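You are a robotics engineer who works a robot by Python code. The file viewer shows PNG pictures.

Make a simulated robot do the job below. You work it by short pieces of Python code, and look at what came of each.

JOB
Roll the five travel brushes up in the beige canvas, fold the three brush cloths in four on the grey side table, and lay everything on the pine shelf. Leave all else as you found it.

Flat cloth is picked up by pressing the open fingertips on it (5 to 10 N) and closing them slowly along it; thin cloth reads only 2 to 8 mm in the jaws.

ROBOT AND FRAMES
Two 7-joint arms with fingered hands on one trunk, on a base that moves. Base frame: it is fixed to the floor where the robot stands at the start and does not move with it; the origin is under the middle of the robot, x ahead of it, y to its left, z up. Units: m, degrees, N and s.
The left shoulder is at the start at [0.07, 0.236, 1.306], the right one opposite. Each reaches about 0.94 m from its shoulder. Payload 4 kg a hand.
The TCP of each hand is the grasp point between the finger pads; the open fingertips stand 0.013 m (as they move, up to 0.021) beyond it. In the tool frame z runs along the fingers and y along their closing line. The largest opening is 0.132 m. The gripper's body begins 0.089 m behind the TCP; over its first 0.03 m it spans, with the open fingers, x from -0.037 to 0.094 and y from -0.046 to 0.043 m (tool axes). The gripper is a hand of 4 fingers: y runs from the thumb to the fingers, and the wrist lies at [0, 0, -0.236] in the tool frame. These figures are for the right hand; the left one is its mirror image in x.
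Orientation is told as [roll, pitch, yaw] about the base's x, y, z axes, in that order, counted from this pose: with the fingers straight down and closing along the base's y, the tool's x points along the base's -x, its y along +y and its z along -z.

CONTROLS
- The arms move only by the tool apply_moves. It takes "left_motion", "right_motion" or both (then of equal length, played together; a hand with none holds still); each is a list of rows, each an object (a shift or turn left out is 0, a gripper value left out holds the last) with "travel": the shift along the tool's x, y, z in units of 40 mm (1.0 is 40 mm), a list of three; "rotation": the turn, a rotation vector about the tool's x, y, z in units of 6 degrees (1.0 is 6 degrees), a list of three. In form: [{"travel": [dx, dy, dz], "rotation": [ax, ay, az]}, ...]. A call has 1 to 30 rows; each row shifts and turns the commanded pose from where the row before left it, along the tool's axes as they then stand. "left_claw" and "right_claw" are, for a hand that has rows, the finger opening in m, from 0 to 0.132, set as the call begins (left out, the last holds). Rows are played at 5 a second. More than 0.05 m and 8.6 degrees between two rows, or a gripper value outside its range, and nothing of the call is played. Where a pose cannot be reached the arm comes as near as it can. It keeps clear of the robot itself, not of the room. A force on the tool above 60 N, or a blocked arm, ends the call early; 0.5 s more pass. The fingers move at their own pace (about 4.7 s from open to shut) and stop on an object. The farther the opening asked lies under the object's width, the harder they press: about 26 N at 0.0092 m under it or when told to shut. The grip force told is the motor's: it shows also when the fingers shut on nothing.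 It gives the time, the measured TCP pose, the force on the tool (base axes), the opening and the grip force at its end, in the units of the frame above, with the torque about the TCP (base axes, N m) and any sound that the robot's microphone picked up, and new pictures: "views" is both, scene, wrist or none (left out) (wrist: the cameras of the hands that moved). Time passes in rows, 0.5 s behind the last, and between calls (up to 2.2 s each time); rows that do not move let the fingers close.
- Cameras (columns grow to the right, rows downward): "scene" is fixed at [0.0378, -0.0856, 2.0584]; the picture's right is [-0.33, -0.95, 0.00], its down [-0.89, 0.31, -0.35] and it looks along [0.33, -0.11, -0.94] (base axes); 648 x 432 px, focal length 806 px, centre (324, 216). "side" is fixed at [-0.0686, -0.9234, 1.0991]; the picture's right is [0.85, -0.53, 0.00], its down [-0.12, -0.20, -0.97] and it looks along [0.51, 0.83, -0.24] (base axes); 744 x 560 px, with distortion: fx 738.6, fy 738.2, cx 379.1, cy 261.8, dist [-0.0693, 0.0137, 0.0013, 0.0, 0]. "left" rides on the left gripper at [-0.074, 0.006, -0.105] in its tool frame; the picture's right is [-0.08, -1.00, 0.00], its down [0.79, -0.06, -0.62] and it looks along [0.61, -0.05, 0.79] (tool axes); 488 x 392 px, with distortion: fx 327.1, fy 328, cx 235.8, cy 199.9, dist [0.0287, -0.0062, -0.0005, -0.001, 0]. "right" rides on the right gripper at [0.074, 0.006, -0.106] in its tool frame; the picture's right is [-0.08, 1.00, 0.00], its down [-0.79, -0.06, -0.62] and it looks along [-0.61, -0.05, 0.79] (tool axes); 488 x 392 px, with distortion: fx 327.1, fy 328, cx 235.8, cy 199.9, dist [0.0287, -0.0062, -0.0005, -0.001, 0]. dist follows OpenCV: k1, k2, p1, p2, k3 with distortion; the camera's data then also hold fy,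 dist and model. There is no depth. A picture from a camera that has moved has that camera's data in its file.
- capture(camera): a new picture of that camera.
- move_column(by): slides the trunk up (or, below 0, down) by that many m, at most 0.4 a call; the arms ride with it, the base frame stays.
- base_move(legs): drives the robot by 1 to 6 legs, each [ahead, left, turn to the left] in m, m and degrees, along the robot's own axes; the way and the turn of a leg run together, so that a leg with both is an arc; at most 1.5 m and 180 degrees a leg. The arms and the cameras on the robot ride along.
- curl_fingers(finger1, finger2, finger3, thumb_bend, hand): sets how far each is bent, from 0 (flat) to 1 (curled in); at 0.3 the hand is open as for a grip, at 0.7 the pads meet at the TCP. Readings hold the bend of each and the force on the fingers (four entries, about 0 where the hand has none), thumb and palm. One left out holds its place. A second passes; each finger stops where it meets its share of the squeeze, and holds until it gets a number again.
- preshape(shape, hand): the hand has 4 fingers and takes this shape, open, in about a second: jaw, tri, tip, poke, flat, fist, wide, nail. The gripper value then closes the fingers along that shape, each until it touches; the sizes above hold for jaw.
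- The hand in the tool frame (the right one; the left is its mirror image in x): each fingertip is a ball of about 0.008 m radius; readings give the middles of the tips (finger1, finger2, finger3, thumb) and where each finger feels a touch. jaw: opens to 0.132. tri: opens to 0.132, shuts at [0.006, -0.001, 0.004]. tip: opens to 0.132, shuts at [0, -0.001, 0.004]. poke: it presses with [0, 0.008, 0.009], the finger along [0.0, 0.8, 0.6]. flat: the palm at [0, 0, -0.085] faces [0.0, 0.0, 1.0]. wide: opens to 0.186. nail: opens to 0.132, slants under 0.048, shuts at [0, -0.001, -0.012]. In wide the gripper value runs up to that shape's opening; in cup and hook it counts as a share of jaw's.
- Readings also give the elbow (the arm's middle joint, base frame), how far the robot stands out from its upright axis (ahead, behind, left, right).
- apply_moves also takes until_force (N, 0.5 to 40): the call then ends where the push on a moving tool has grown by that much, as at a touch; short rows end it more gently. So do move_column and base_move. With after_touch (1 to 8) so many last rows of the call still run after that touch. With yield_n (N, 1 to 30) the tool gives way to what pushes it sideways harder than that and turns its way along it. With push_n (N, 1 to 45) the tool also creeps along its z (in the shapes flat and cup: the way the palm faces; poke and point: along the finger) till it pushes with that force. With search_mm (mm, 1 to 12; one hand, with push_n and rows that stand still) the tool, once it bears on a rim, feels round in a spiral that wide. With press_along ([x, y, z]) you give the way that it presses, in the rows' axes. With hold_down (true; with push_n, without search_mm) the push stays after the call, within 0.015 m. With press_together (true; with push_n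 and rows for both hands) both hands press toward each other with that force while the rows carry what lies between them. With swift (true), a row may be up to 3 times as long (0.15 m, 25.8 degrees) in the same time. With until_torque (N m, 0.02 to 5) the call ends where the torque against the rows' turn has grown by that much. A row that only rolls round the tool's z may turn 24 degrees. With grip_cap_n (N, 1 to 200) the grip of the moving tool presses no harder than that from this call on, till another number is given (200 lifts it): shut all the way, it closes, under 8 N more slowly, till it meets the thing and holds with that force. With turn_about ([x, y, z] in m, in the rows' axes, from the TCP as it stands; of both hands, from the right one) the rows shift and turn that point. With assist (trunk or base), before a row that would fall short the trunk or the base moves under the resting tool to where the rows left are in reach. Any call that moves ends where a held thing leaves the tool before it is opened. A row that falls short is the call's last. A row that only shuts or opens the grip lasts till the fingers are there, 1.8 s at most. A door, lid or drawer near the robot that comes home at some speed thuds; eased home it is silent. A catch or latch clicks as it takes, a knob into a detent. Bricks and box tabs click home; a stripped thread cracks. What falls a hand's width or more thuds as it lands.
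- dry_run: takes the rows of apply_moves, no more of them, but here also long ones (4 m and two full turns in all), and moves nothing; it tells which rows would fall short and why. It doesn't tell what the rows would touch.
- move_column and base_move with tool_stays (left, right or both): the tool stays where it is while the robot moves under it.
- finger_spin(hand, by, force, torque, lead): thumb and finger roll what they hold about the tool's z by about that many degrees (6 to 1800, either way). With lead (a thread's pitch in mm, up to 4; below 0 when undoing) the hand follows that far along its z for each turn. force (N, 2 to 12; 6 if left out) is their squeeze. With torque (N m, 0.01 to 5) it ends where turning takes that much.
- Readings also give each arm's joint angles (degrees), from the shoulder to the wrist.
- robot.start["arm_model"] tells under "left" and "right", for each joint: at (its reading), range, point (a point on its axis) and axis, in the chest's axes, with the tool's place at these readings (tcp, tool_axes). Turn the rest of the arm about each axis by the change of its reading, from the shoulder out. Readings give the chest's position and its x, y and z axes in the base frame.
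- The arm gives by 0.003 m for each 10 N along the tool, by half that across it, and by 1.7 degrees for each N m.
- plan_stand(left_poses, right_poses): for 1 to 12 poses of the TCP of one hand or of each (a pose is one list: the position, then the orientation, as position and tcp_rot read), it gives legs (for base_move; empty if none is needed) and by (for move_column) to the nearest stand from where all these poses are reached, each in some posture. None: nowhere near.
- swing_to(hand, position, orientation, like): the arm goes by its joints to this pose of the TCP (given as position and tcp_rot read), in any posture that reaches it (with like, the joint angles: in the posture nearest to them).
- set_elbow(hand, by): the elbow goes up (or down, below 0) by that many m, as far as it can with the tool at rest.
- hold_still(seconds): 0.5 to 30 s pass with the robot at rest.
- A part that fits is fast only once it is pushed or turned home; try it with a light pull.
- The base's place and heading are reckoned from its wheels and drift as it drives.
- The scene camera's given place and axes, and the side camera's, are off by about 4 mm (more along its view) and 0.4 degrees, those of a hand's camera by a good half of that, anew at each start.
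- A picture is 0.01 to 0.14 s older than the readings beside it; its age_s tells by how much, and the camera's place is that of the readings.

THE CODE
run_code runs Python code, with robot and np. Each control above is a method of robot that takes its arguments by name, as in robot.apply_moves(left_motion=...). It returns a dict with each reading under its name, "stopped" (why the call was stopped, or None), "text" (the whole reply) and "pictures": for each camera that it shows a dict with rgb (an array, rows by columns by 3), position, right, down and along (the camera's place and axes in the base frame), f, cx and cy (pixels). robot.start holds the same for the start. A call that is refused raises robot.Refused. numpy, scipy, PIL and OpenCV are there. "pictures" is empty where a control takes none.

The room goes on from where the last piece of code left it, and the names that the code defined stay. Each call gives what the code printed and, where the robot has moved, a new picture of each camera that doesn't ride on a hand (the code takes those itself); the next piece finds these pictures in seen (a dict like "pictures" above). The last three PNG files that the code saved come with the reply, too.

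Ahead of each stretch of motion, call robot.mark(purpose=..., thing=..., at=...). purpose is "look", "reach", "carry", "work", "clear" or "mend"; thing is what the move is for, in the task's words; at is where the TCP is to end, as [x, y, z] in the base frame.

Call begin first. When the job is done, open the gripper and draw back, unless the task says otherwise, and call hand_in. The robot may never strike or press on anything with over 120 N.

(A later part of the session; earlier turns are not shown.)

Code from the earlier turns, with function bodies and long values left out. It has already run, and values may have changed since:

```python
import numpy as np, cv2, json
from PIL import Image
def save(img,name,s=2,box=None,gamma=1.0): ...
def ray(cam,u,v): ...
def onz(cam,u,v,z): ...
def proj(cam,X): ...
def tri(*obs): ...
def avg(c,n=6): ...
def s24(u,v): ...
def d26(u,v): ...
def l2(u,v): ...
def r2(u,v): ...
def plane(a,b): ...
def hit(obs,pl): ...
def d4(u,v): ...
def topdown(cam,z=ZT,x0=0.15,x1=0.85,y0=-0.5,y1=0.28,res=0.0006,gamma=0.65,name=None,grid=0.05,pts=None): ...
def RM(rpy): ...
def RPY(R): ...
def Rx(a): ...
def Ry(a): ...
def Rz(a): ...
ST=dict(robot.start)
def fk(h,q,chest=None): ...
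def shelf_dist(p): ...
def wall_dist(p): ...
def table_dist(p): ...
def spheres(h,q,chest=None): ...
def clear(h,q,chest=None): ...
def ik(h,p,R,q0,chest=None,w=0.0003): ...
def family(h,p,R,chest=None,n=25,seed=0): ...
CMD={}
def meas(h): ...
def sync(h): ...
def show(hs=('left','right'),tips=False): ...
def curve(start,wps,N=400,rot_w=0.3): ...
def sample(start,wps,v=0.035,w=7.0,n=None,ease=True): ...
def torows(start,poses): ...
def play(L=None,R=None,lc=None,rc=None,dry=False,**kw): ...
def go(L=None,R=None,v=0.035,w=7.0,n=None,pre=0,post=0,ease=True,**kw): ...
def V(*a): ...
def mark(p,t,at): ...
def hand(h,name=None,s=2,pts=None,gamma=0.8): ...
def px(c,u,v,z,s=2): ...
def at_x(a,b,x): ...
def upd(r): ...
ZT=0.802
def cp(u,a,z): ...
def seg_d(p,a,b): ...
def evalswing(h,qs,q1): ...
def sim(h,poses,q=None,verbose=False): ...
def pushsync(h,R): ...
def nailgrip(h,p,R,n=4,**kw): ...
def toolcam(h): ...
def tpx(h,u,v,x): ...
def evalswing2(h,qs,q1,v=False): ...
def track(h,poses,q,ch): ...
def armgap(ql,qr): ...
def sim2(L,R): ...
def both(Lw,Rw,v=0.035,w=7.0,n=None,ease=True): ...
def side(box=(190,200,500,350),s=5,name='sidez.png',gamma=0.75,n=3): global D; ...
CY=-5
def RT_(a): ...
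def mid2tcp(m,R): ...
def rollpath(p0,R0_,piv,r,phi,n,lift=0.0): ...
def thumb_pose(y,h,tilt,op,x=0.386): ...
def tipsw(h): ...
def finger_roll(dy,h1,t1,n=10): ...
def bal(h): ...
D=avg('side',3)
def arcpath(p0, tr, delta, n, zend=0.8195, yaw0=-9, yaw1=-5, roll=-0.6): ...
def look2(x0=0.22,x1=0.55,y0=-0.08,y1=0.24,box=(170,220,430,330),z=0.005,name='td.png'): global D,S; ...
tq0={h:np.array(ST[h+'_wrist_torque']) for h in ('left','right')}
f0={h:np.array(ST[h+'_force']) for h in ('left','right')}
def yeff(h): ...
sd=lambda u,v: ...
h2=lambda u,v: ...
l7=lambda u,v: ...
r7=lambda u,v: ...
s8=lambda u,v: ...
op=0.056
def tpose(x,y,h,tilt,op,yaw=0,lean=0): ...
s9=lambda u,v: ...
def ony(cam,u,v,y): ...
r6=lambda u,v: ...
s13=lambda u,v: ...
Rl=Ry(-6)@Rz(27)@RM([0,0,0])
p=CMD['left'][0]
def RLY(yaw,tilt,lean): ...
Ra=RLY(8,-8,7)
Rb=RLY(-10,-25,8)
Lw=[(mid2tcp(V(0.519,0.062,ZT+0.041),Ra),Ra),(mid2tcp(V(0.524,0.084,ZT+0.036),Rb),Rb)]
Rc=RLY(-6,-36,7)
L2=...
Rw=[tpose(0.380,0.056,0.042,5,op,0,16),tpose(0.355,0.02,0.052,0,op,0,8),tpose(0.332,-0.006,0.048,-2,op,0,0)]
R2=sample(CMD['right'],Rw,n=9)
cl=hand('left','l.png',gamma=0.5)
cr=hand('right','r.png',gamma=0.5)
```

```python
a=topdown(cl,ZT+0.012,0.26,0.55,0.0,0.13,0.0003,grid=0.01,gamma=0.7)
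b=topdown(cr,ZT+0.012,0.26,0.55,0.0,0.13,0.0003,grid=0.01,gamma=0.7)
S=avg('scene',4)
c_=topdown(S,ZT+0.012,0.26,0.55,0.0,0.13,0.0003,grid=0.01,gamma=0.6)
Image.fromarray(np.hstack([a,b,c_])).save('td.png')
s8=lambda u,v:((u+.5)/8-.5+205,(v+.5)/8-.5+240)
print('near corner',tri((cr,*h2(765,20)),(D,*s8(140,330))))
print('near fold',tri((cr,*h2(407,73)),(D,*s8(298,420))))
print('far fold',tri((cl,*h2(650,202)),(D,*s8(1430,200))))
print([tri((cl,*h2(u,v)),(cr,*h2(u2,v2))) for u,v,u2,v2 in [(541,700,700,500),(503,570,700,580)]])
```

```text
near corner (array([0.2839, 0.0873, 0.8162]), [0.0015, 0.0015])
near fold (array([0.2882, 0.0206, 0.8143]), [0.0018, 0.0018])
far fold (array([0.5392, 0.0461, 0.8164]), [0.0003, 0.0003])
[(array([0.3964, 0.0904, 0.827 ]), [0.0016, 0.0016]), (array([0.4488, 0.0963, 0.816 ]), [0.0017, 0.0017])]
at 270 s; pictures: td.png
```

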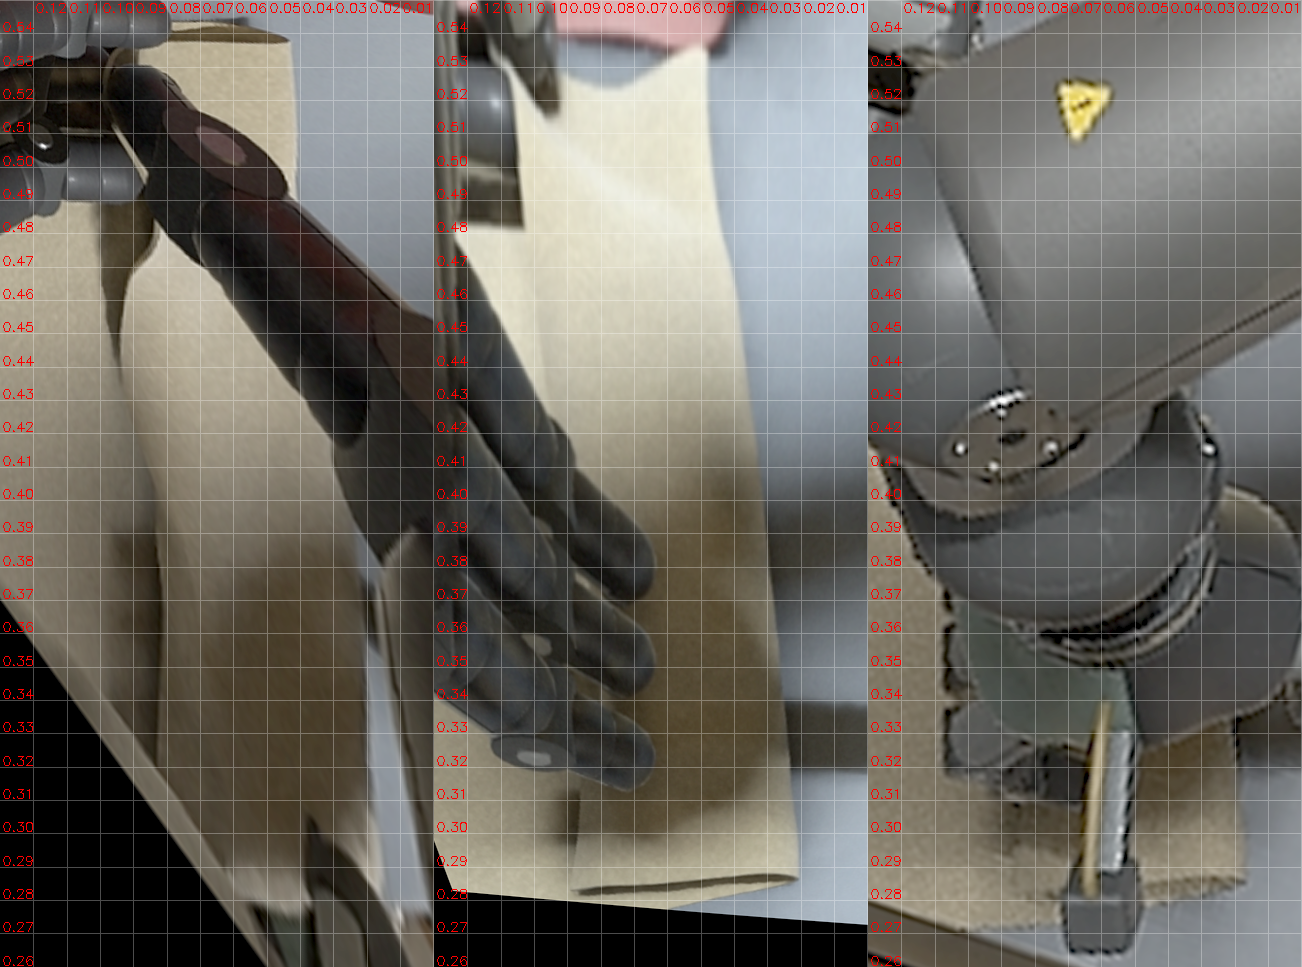

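```python
T=tipsw('left')[3]
def tposeL(x,y,h,tilt,op,yaw=0,lean=0):
    R=RLY(yaw,tilt,lean);return (V(x,y,ZT+h)-R@V(0,-(op/2+0.0095),0.0035),R)
L1=[tposeL(0.523,T[1]+a,b,t,o,-6+i,7) for i,(a,b,t,o) in enumerate([(0.001,0.025,-30,0.004),(0.002,0.024,-21,0.0095),(0.004,0.021,-13,0.015),(0.007,0.018,-6,0.021),(0.010,0.016,-1,0.026),(0.012,0.017,2,0.03)])]
R1=sample(CMD['right'],[(V(0.33,-0.03,0.885),None),(V(0.32,-0.25,0.93),RM([5,0,0]))],n=10)
L1+=sample(L1[-1],[tposeL(0.521,0.108,0.032,2,0.03,0,6),tposeL(0.50,0.085,0.055,1,0.03,2,4)],n=4,ease=False)
sim2(L1,R1)
mark('clear','beige canvas far corner',list(L1[-1][0]))
r=play(L=L1,R=R1,lc=0.03)
CY=5;c1=Rz(CY)@V(1,0,0);c2=Rz(CY)@V(0,1,0)
def fpose(x,y,h,tilt,op,yaw=None,lean=0):
    R=RLY(CY if yaw is None else yaw,tilt,lean);return (V(x,y,ZT+h)-R@V(0,op/2+0.008,0.005),R)
L2=sample(CMD['left'],[fpose(0.44,0.09,0.058,0,0.056),fpose(0.395,0.076,0.048,-1,0.056)],n=7)
mark('reach','beige canvas roll',list(L2[-1][0]))
r=play(L=L2,lc=0.056)
show();print(tipsw('left'))
cl=hand('left','l.png',gamma=0.6,pts=tipsw('left')*[1,1,0]+[0,0,ZT+0.018])
S=avg('scene',4)
topdown(S,ZT+0.012,0.24,0.58,-0.02,0.22,0.0004,grid=0.02,gamma=0.6,name='td.png')
side((205,240,400,305),8)
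```

```text
gap 0.144 shelf 0.032 table 0.069 err 0.0 [  93.   22. -119.  100.  -61.   -6. -101.] [ 106.   62. -125.  141.  -66.  -11.   74.]
Traceback (most recent call last):
  File "code129", line 9, in <module>
    r=play(L=L1,R=R1,lc=0.03)
  File "code7", line 51, in play
    r=upd(robot.apply_moves(**a,**kw))
          ~~~~~~~~~~~~~~~~~^^^^^^^^^^
Refused: row 2 steps farther than a row can; nothing moved
at 270 s; pictures: scene, side
```

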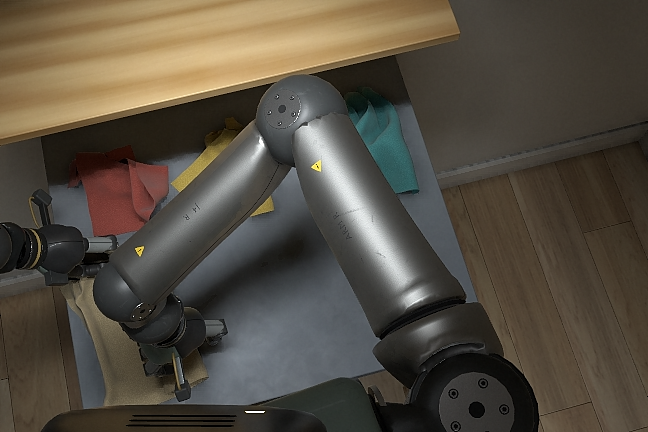

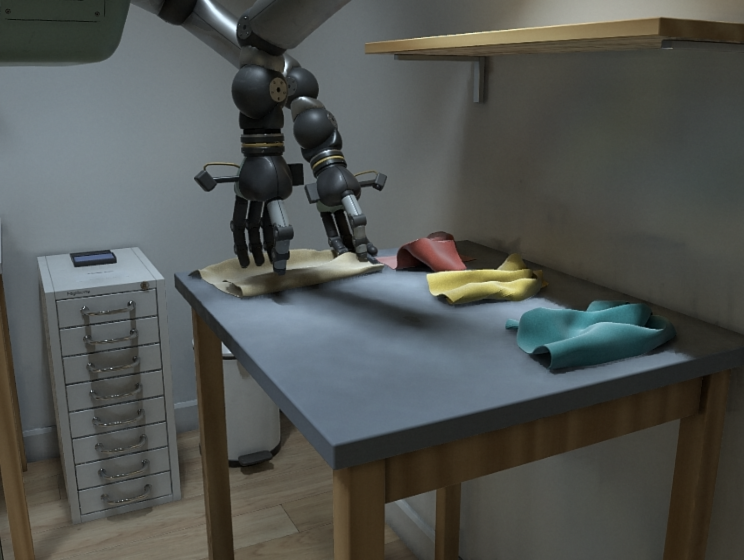

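```python
L1=[tposeL(0.523,T[1]+a,b,t,o,-6+i,7) for i,(a,b,t,o) in enumerate([(0.001,0.025,-30,0.004),(0.002,0.025,-22.5,0.0095),(0.004,0.023,-15,0.015),(0.007,0.019,-8,0.021),(0.010,0.016,-2,0.026),(0.012,0.017,2,0.03)])]
L1+=sample(L1[-1],[tposeL(0.521,0.108,0.032,2,0.03,0,6),tposeL(0.50,0.085,0.055,1,0.03,2,4)],n=4,ease=False)
mark('clear','beige canvas far corner',list(L1[-1][0]))
r=play(L=L1,R=R1,lc=0.03)
CY=5;c1=Rz(CY)@V(1,0,0);c2=Rz(CY)@V(0,1,0)
def fpose(x,y,h,tilt,op,yaw=None,lean=0):
    R=RLY(CY if yaw is None else yaw,tilt,lean);return (V(x,y,ZT+h)-R@V(0,op/2+0.008,0.005),R)
L2=sample(CMD['left'],[fpose(0.44,0.09,0.058,0,0.056),fpose(0.395,0.076,0.048,-1,0.056)],n=7)
mark('reach','beige canvas roll',list(L2[-1][0]))
r=play(L=L2,lc=0.056)
show();print(tipsw('left'))
cl=hand('left','l.png',gamma=0.6,pts=tipsw('left')*[1,1,0]+[0,0,ZT+0.018])
S=avg('scene',4)
topdown(S,ZT+0.012,0.24,0.58,-0.02,0.22,0.0004,grid=0.02,gamma=0.6,name='td.png')
side((205,240,400,305),8)
```

```text
t 275.1 stopped None chest z 1.3038
left [0.3978, 0.0398, 0.8531] [-0.9, -0.2, 4.9] F [-0.3, 0.4, 0.2] open 0.0552 grip 0.1 ff [0.0, 0.0, 0.0, 0.1, 0.0, 0.0] q [89.5, 15.4, -115.9, 111.3, -64.8, -10.2, -81.3] cmd-meas [0.3 0.5 3.1] {'shelf': 0.118, 'wall': 0.313, 'table': 0.115}
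right [0.3193, -0.2525, 0.9258] [4.6, -0.1, -0.2] F [0.3, 0.3, -0.3] open 0.0555 grip 0.0 ff [0.1, 0.1, 0.1, 0.0, 0.0, 0.1] q [103.4, 63.5, -122.6, 142.0, -67.9, -11.2, 74.2] cmd-meas [0.7 2.5 4.2] {'shelf': 0.182, 'wall': 0.403, 'table': 0.187}
[[0.4181 0.0769 0.0449]
 [0.3947 0.0743 0.0454]
 [0.3721 0.0726 0.0454]
 [0.4007 0.003  0.0493]]
at 275 s; pictures: scene, side, l.png, td.png, sidez.png
```

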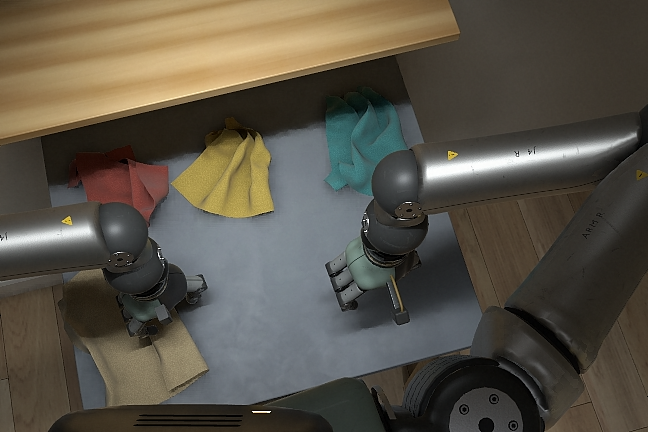

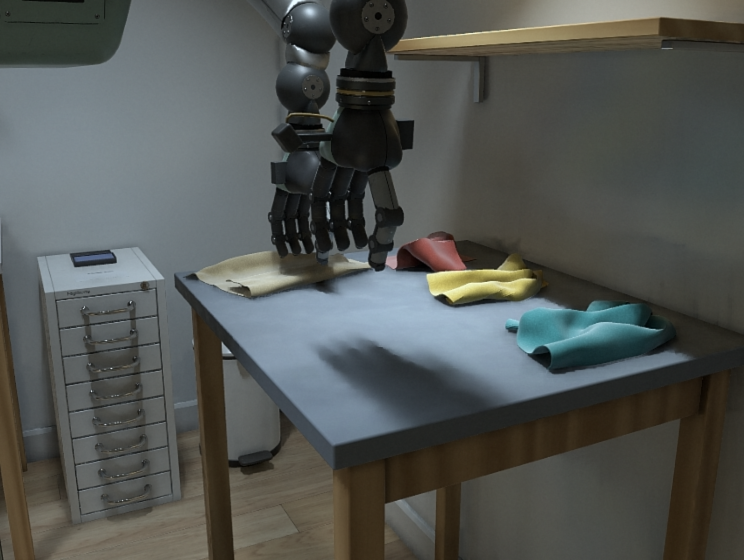

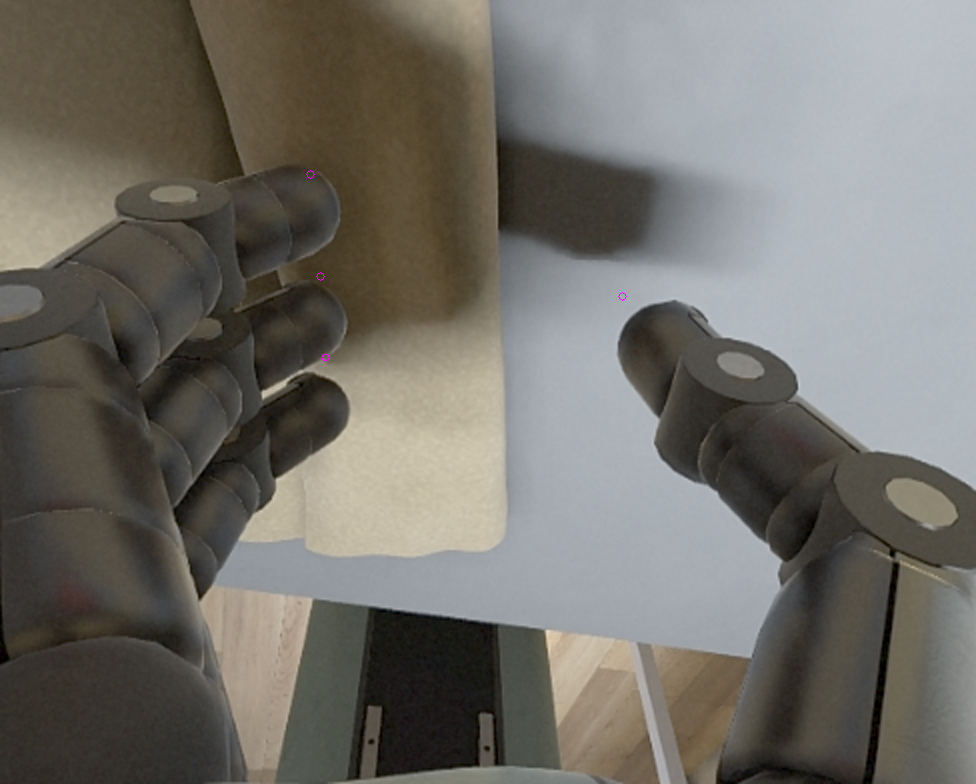

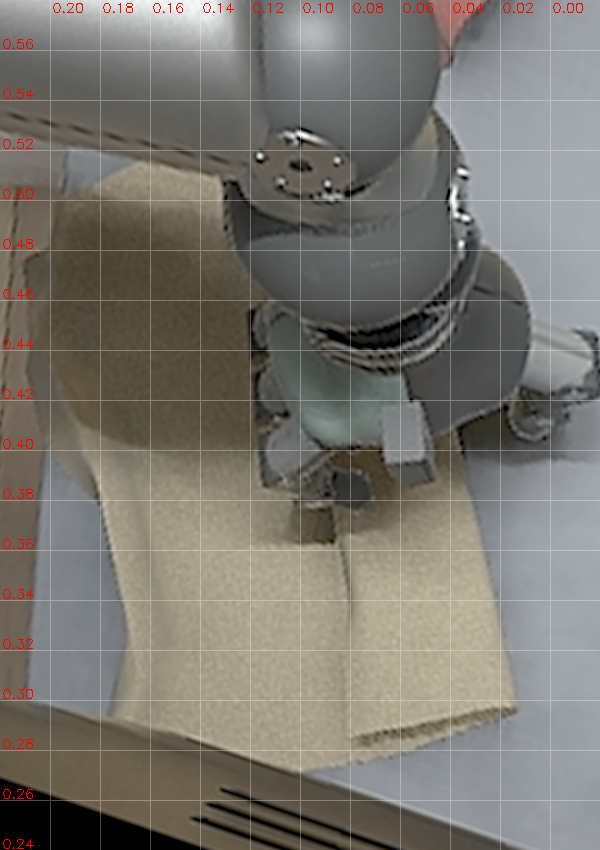

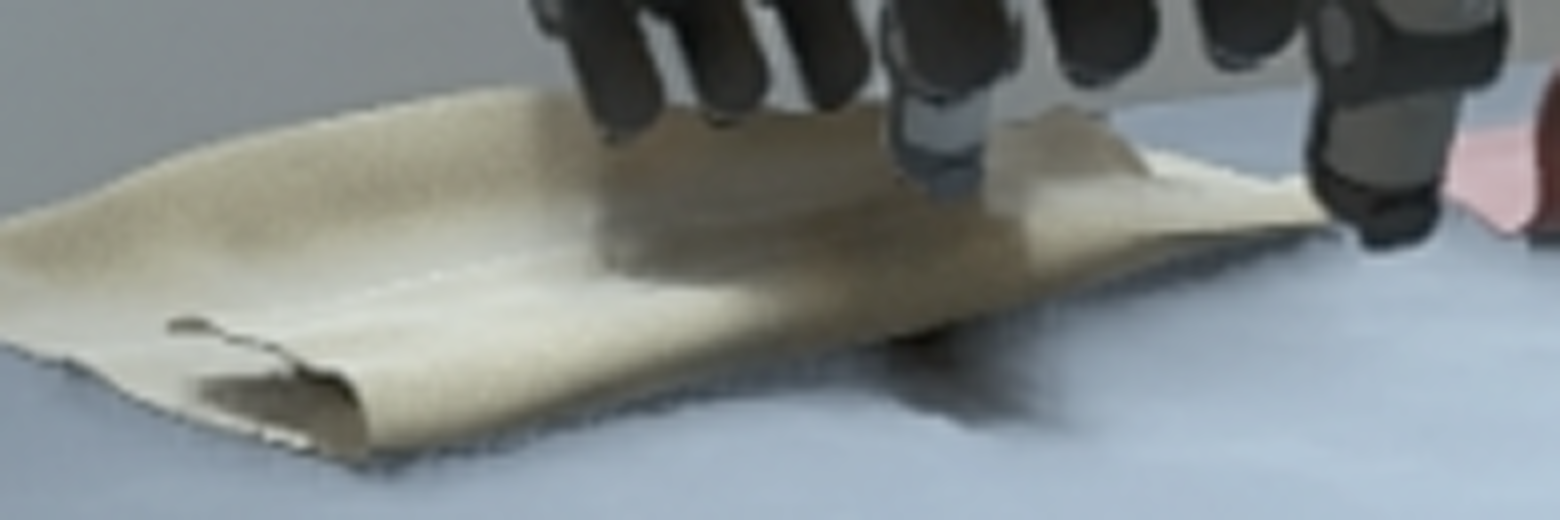

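```python
a=topdown(cl,ZT+0.010,0.27,0.47,-0.01,0.13,0.00025,grid=0.01,gamma=0.6)
b=topdown(cl,ZT+0.020,0.27,0.47,-0.01,0.13,0.00025,grid=0.01,gamma=0.6)
Image.fromarray(np.hstack([a,b])).save('td.png')
print('edge',[px(cl,u,v,ZT+0.018) for u,v in [(190,0),(240,160),(278,280),(303,480)]])
print('fold',[px(cl,u,v,ZT+0.010) for u,v in [(489,0),(499,230),(507,500)]])
```

```text
edge [array([0.4458, 0.0982, 0.82  ]), array([0.4186, 0.0911, 0.82  ]), array([0.3921, 0.0839, 0.82  ]), array([0.3272, 0.0778, 0.82  ])]
fold [array([0.4539, 0.0449, 0.812 ]), array([0.4089, 0.0343, 0.812 ]), array([0.3195, 0.0145, 0.812 ])]
at 275 s; pictures: td.png
```

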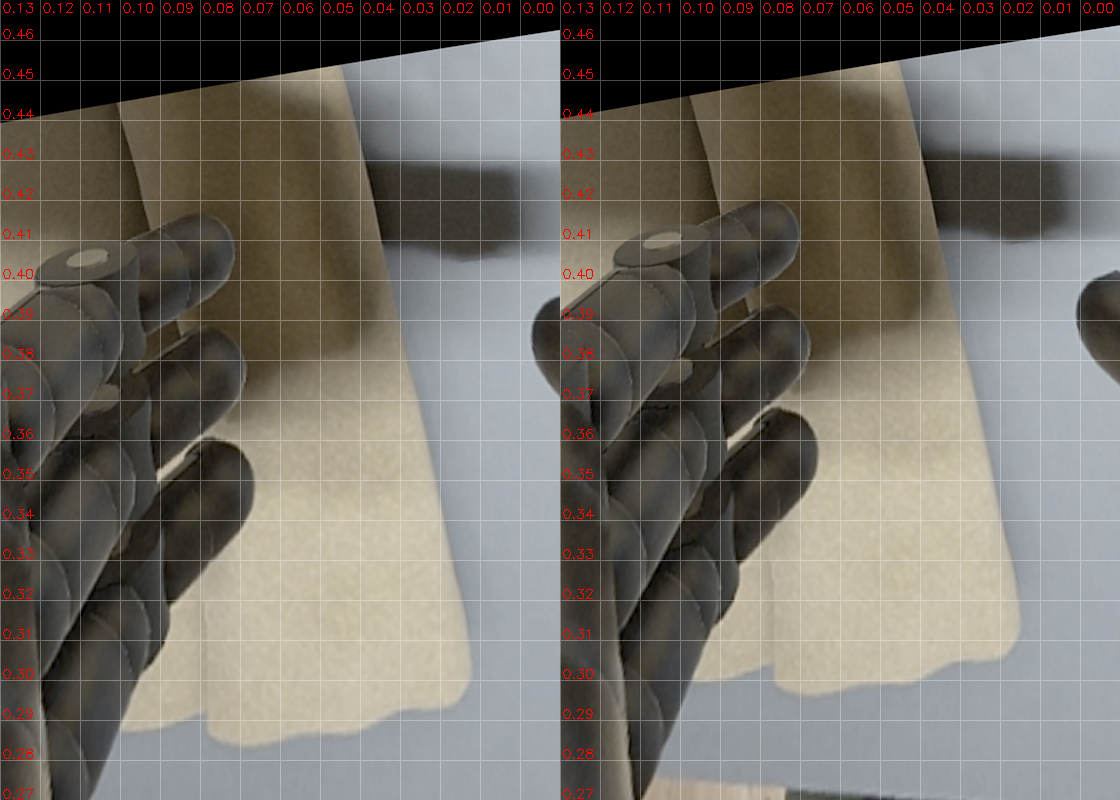

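```python
CY=10;c1=Rz(CY)@V(1,0,0);c2=Rz(CY)@V(0,1,0)
L2=sample(CMD['left'],[fpose(0.393,0.0745,0.034,0,0.056)],n=3,ease=False)
L2+=sample(L2[-1],[fpose(0.393,0.0755,0.016,0,0.056)],n=5,ease=False)
mark('work','beige canvas roll',list(L2[-1][0]))
f0['left']=np.array(ST['left_force']);tq0['left']=np.array(ST['left_wrist_torque'])
r=play(L=L2,until_force=2.0)
show(('left',));print(tipsw('left'));bal('left')
cl=hand('left','l.png',gamma=0.5)
side((205,240,400,305),8)
```

```text
t 277.3 stopped stopped in row 8 (left hand): the force on the tool changed by as much as was asked; the commanded pose now lies on the row's line, as far along as the tool got chest z 1.3037
left [0.3987, 0.0396, 0.8257] [0.1, 0.1, 9.9] F [-0.6, 1.2, 1.4] open 0.0558 grip 0.2 ff [0.0, 0.0, 0.1, 0.0, 0.1, 0.1] q [86.1, 14.0, -117.1, 107.3, -64.1, -11.7, -78.6] cmd-meas [0. 0. 0.] {'shelf': 0.113, 'wall': 0.313, 'table': 0.087}
[[0.4158 0.079  0.0178]
 [0.3924 0.0752 0.0176]
 [0.3695 0.071  0.0179]
 [0.4047 0.0033 0.0212]]
left dF [-0.3  0.8  1.2] dT [-0.04  0.02  0.  ] tips z [0.0178 0.0176 0.0179 0.0212]
at 277 s; pictures: scene, side, l.png, sidez.png
```

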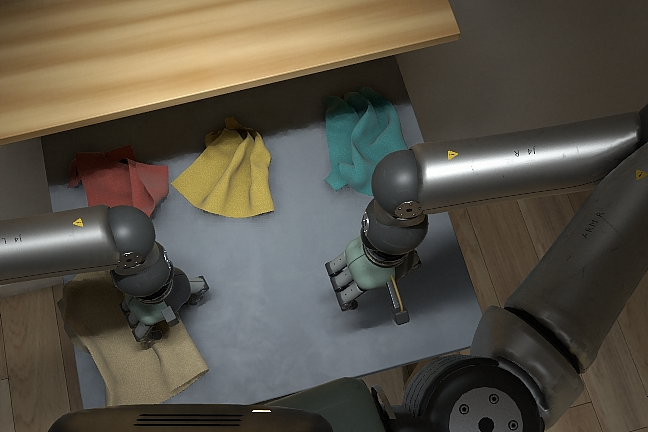

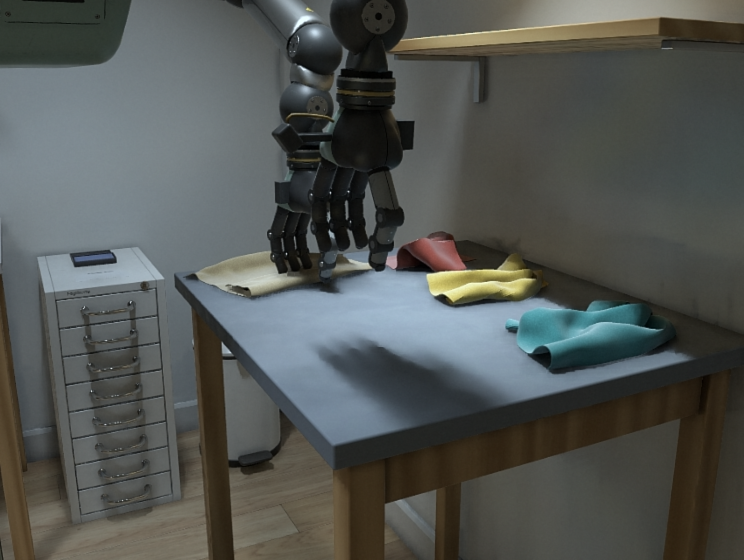

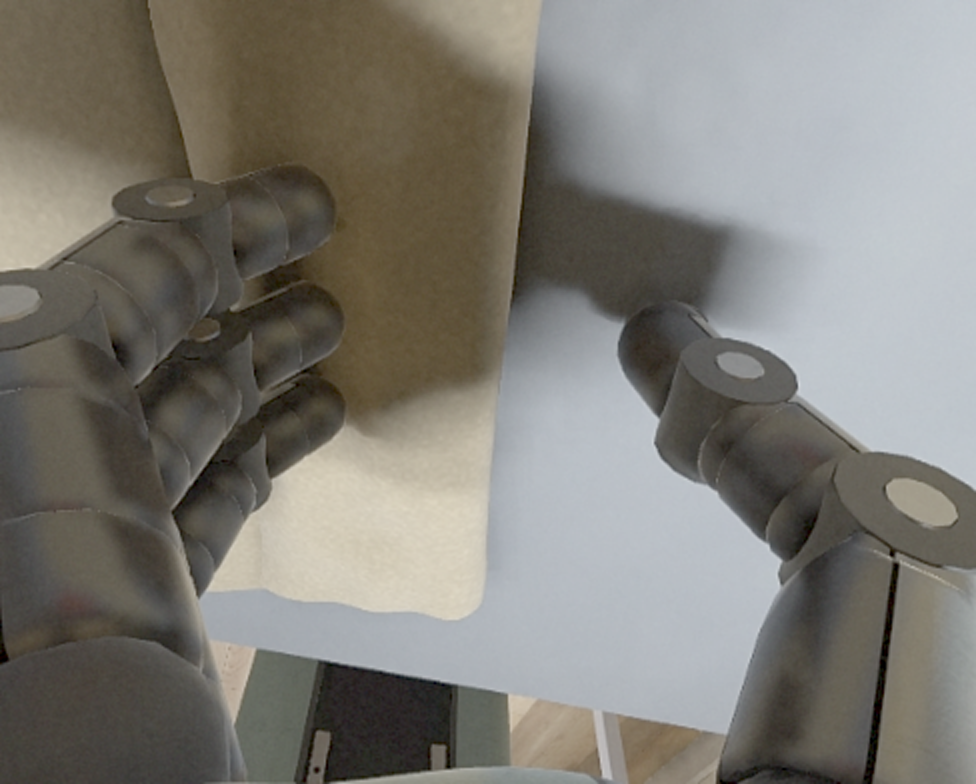

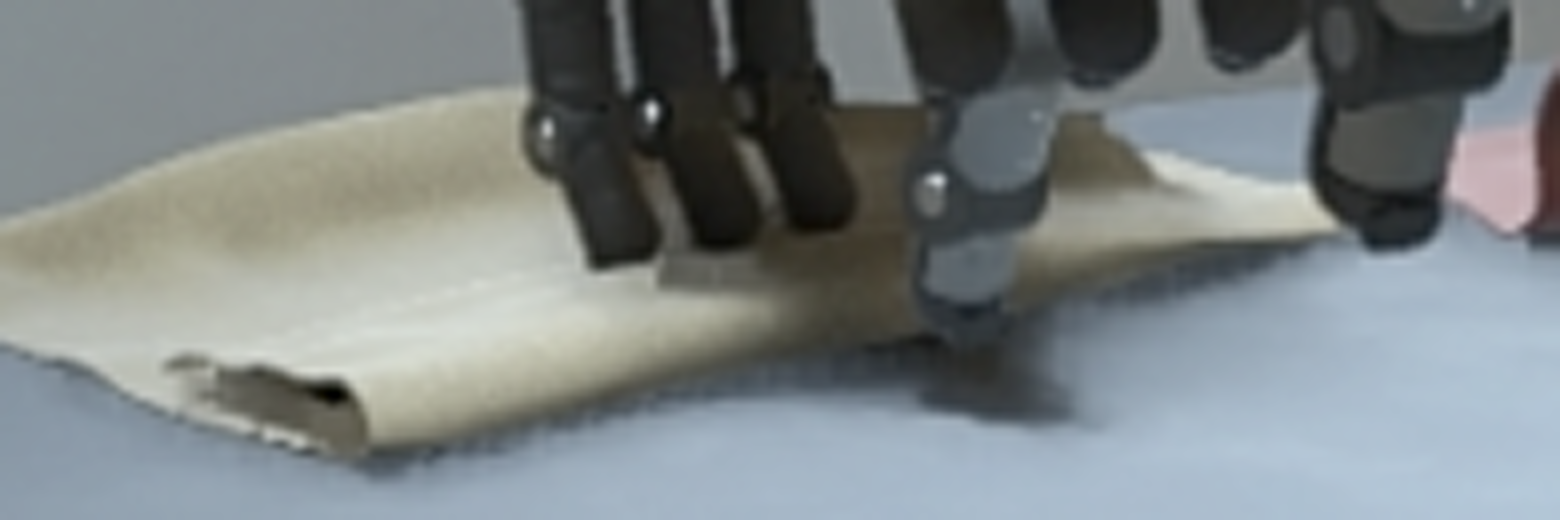

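```python
sync('left')
L2=[fpose(0.3925,0.0775,0.0160,0.8,0.056),fpose(0.392,0.0795,0.0135,1.6,0.056),fpose(0.392,0.0805,0.0115,2.2,0.056)]
mark('work','beige canvas roll',list(L2[-1][0]))
r=play(L=L2)
print(tipsw('left'));bal('left')
p,R=CMD['left']
L3=[(p+c2*0.008*min(1,i/5),RT_(2.2-1.2*min(1,i/6))) for i in range(1,13)]
r=play(L=L3,lc=0,grip_cap_n=5)
show(('left',),True);print(tipsw('left'));bal('left')
cl=hand('left','l.png',gamma=0.55)
S=avg('scene',4)
topdown(S,ZT+0.012,0.24,0.58,-0.02,0.22,0.0004,grid=0.02,gamma=0.6,name='td.png')
side((205,240,400,305),8)
```

```text
[[0.4154 0.0833 0.0156]
 [0.3937 0.0793 0.0152]
 [0.3706 0.0759 0.0149]
 [0.4048 0.009  0.0141]]
left dF [-0.9 -0.9  8.2] dT [0.24 0.11 0.03] tips z [0.0156 0.0152 0.0149 0.0141]
t 281.4 stopped None chest z 1.3035
left [0.397, 0.0546, 0.8202] [1.6, -0.1, 9.8] F [-1.3, 2.7, 8.6] open 0.0258 grip 5.0 ff [0.0, 0.0, 0.0, 0.0, 0.1, 0.1] q [86.0, 14.6, -118.1, 107.5, -64.7, -12.1, -78.9] cmd-meas [-0.1 -1.8 -2.5] {'shelf': 0.114, 'wall': 0.315, 'table': 0.082}
   tips [[-0.0229, 0.0195, 0.0055], [-0.0004, 0.0196, 0.004], [0.0223, 0.0197, 0.0036], [0.0, -0.0212, 0.0026]] bend [0.64, 0.64, 0.64, 0.62]
[[0.4162 0.0778 0.013 ]
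 [0.3941 0.074  0.0144]
 [0.3717 0.0703 0.0148]
 [0.4006 0.0337 0.0153]]
left dF [-1.   2.3  8.4] dT [ 0.22 -0.04  0.01] tips z [0.013  0.0144 0.0148 0.0153]
at 281 s; pictures: scene, side, l.png, td.png, sidez.png
```

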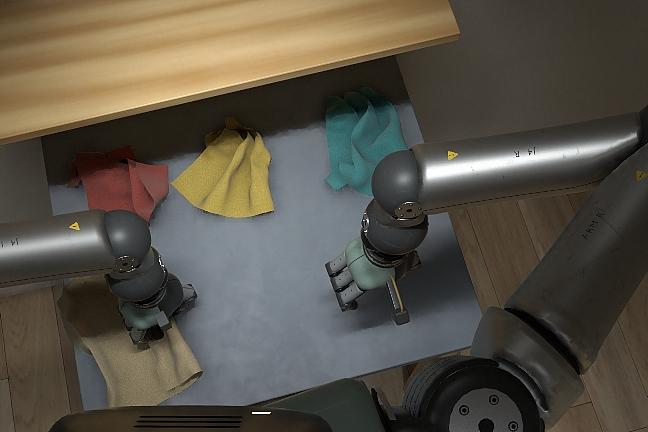

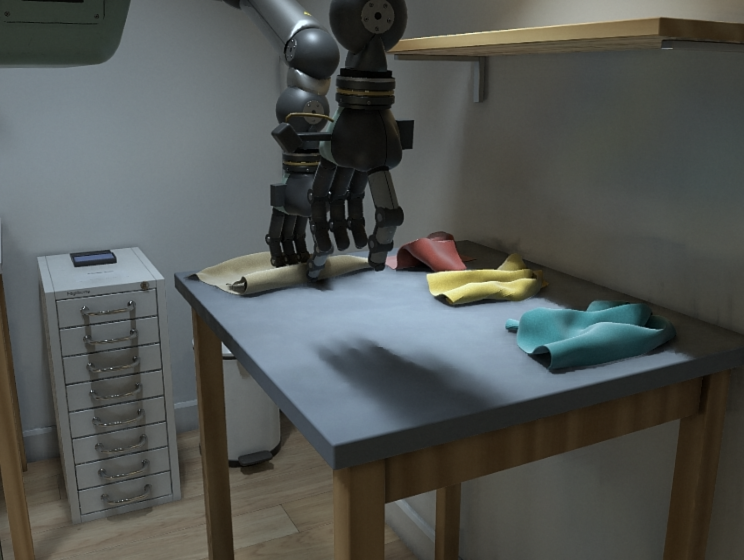

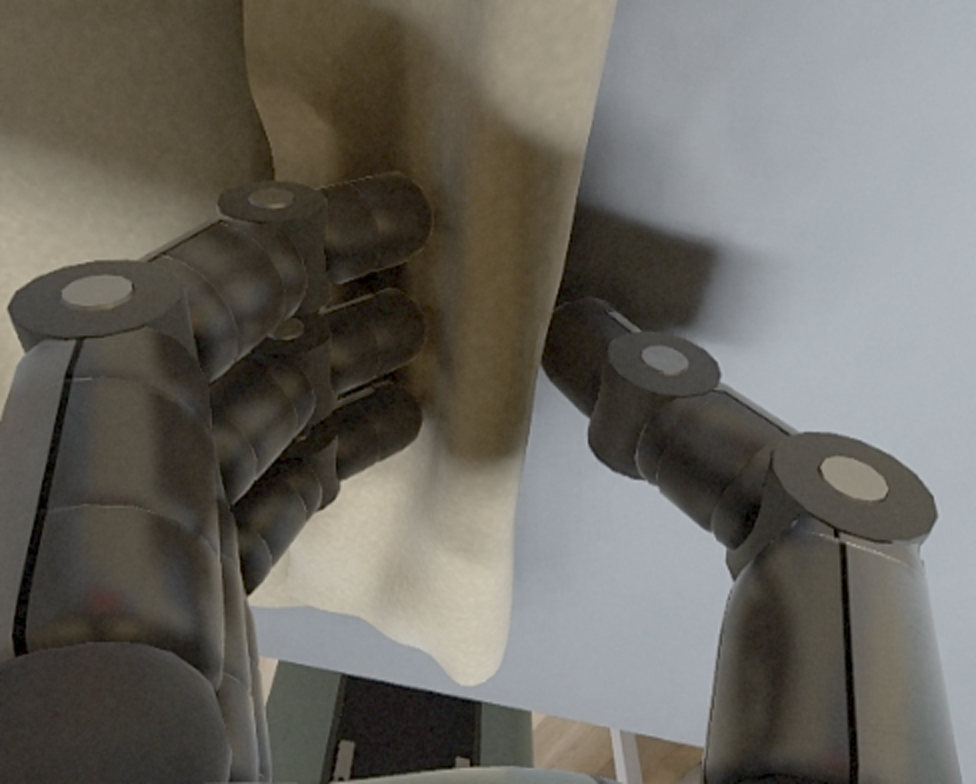

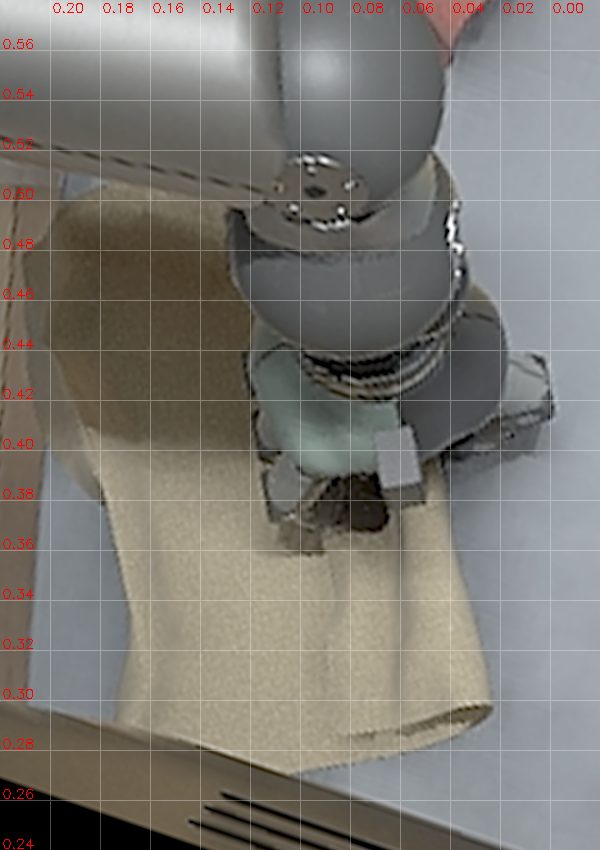

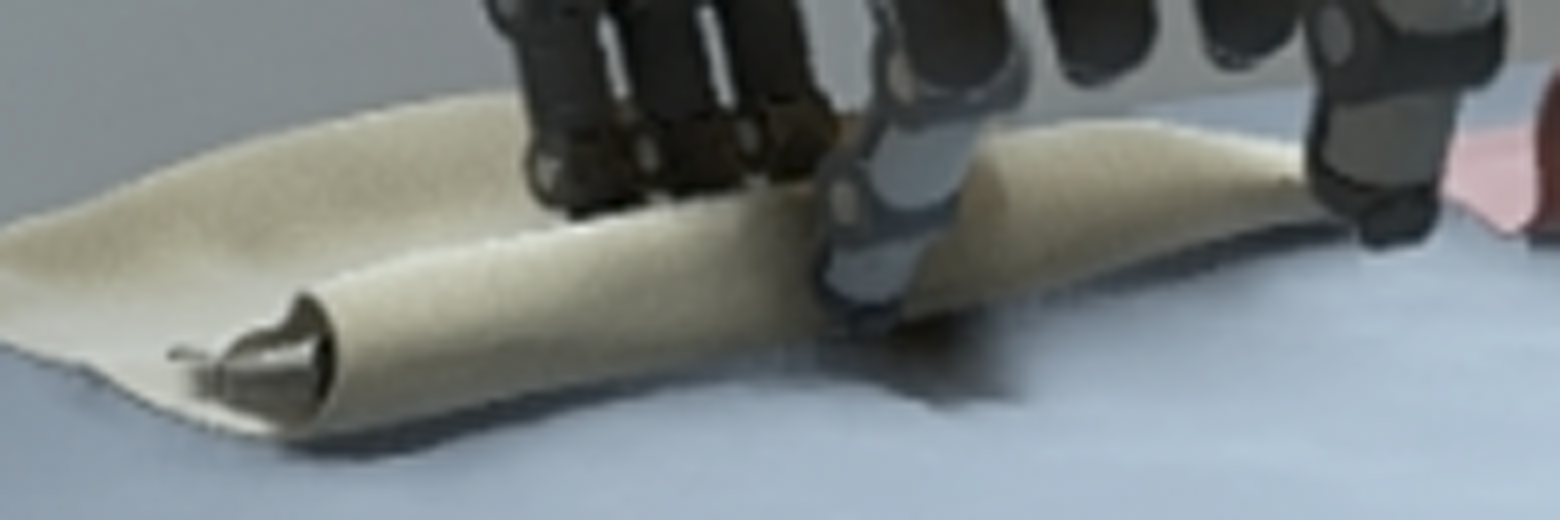

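```python
side((220,265,270,305),22,name='a.png',n=6)
S=avg('scene',6)
topdown(S,ZT+0.010,0.26,0.40,0.0,0.14,0.00015,grid=0.01,gamma=0.7,name='td.png')
im=cl['rgb'].astype(float).mean(2);im=cv2.GaussianBlur(im,(0,0),0.8);hp=im/cv2.GaussianBlur(im,(0,0),14)
Image.fromarray(cv2.resize(np.clip((hp-1)*400+128,0,255).astype(np.uint8),None,fx=2.5,fy=2.5,interpolation=cv2.INTER_CUBIC)).save('l2.png')
```

```text
at 281 s; pictures: a.png, td.png, l2.png
```

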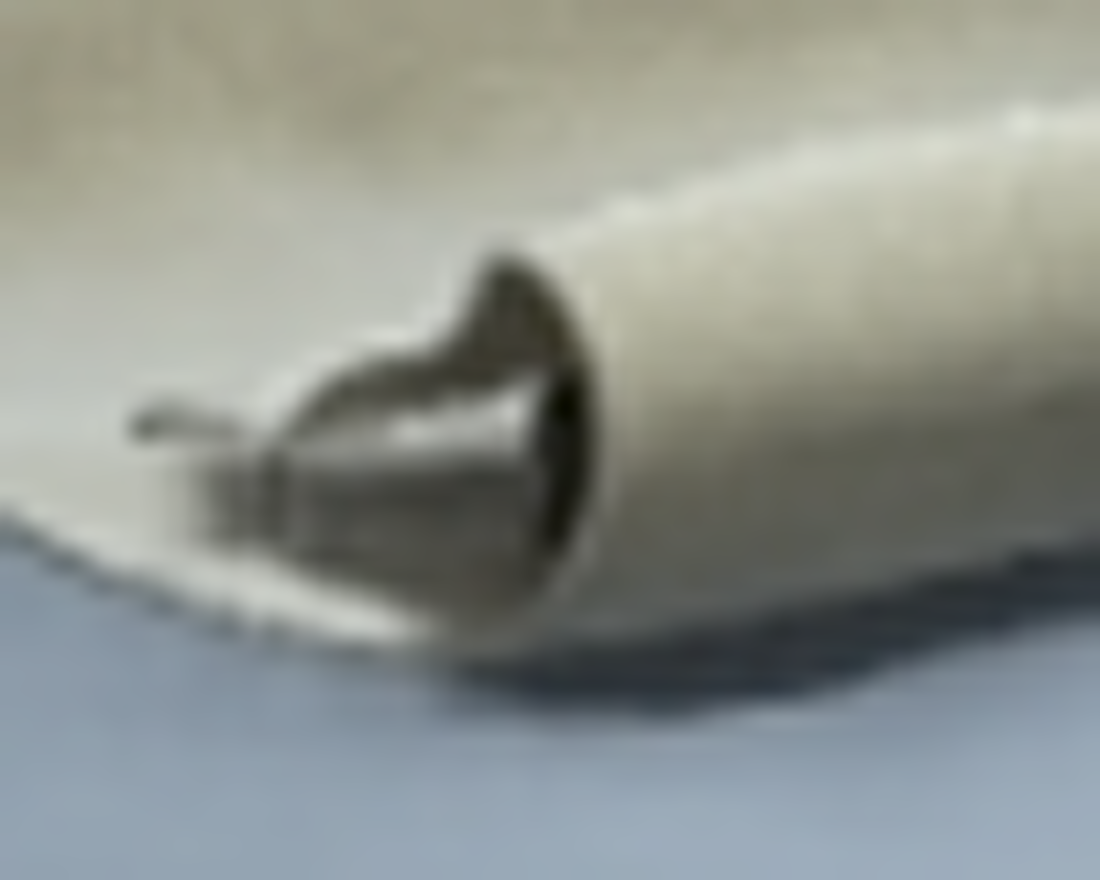

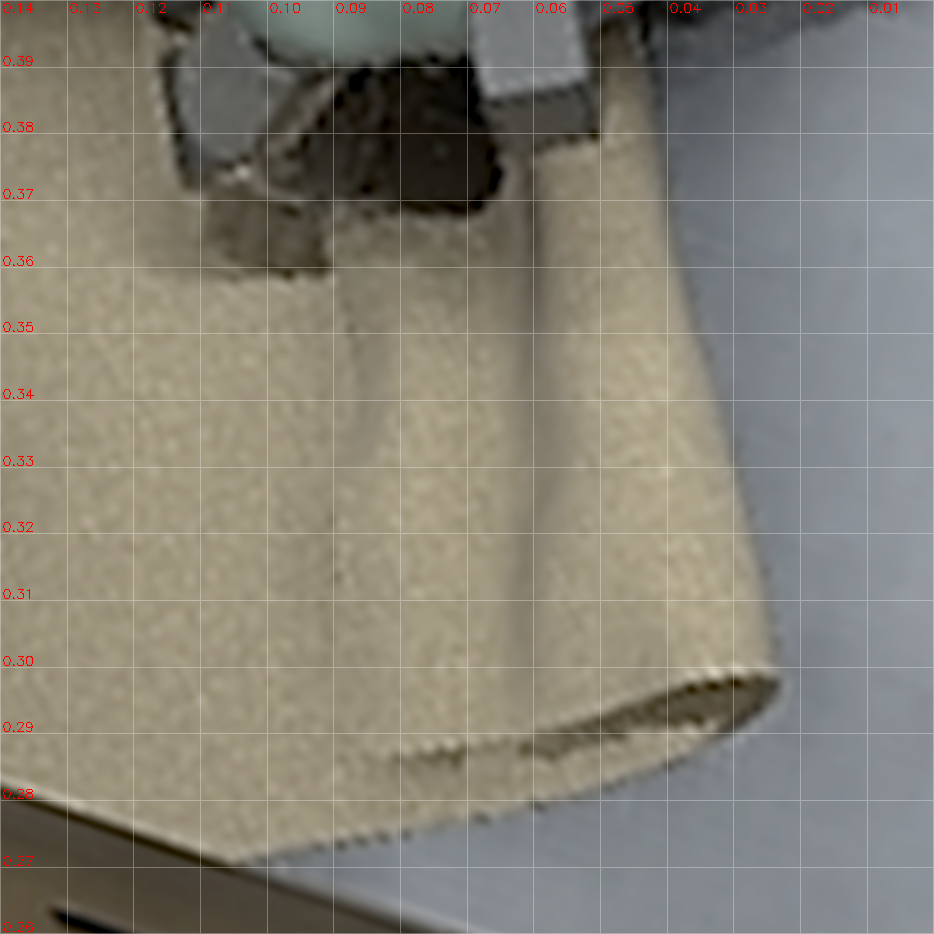

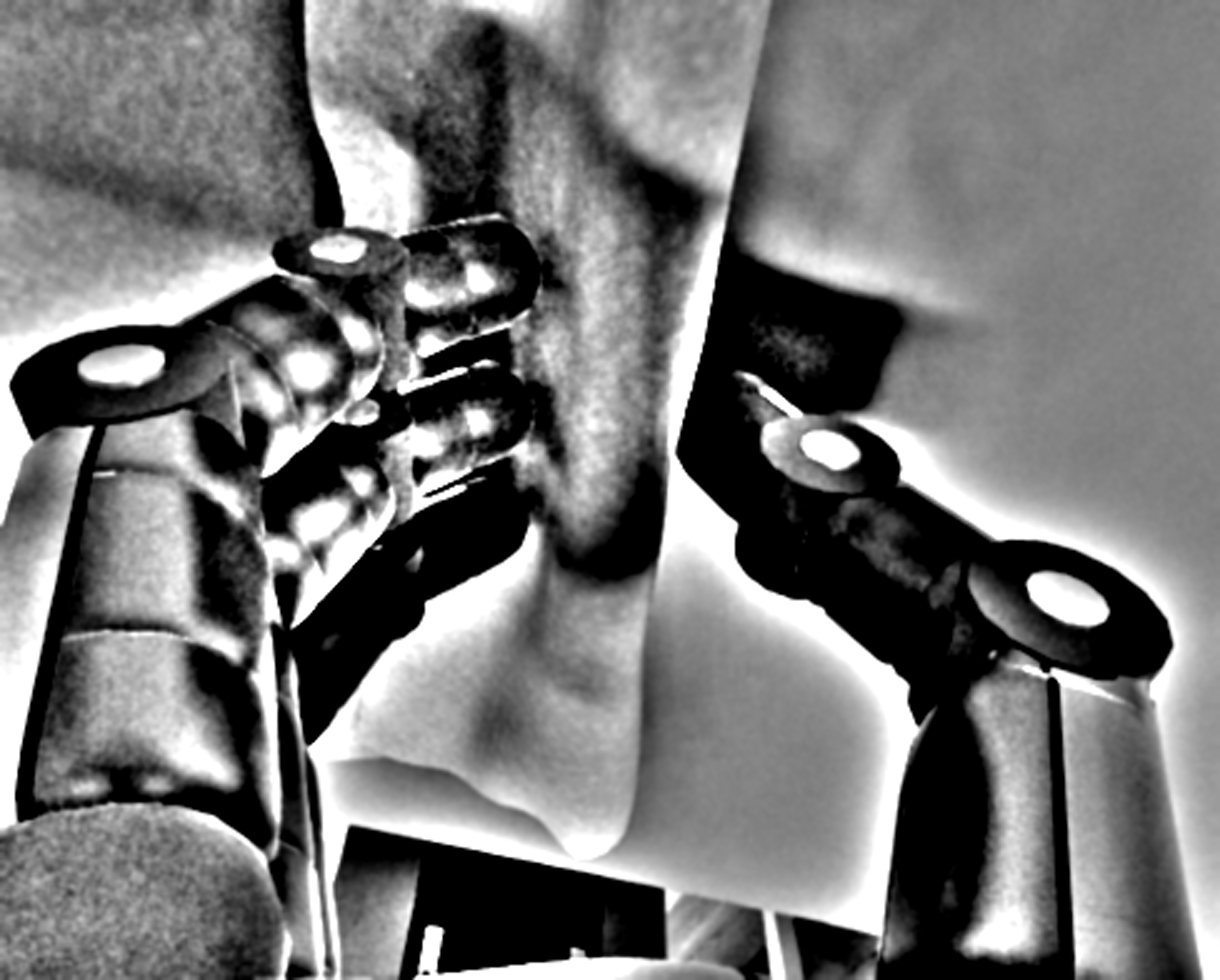

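```python
sync('left')
T=tipsw('left')[3];print(T)
L2=[]
for i,(o,t,hh) in enumerate([(0.027,8,0.0165),(0.031,14,0.0165),(0.036,15,0.016),(0.041,14,0.015),(0.046,13,0.0145),(0.048,12,0.0145)]):
    L2.append(tposeL(T[0],T[1]+0.001,hh,t,o,CY))
for pp,RR in L2: print(pp.round(4))
mark('mend','beige canvas roll',list(L2[-1][0]))
r=play(L=L2,lc=0.048)
show(('left',));print(tipsw('left'))
cl=hand('left','l.png',gamma=0.55,pts=tipsw('left')*[1,1,0]+[0,0,ZT+0.011])
S=avg('scene',6)
topdown(S,ZT+0.010,0.26,0.42,0.0,0.16,0.0002,grid=0.01,gamma=0.7,name='td.png')
side((205,240,400,305),8)
```

```text
[0.4006 0.0337 0.0153]
[0.3967 0.0568 0.8248]
[0.3965 0.0579 0.8276]
[0.3961 0.0601 0.8281]
[0.3957 0.0627 0.8272]
[0.3952 0.0653 0.8267]
[0.395  0.0664 0.8264]
t 283.1 stopped None chest z 1.3031
left [0.3952, 0.0648, 0.8242] [11.4, 0.0, 10.1] F [-0.4, 1.2, -0.5] open 0.0474 grip 0.0 ff [0.0, 0.0, 0.0, 0.1, 0.0, 0.0] q [88.7, 6.1, -121.3, 102.7, -70.5, -4.9, -73.9] cmd-meas [-0.2  1.6  2.2] {'shelf': 0.113, 'wall': 0.313, 'table': 0.083}
[[0.4128 0.1009 0.0234]
 [0.3894 0.0967 0.023 ]
 [0.3666 0.0924 0.0235]
 [0.4004 0.0339 0.0136]]
at 283 s; pictures: scene, side, l.png, td.png, sidez.png
```

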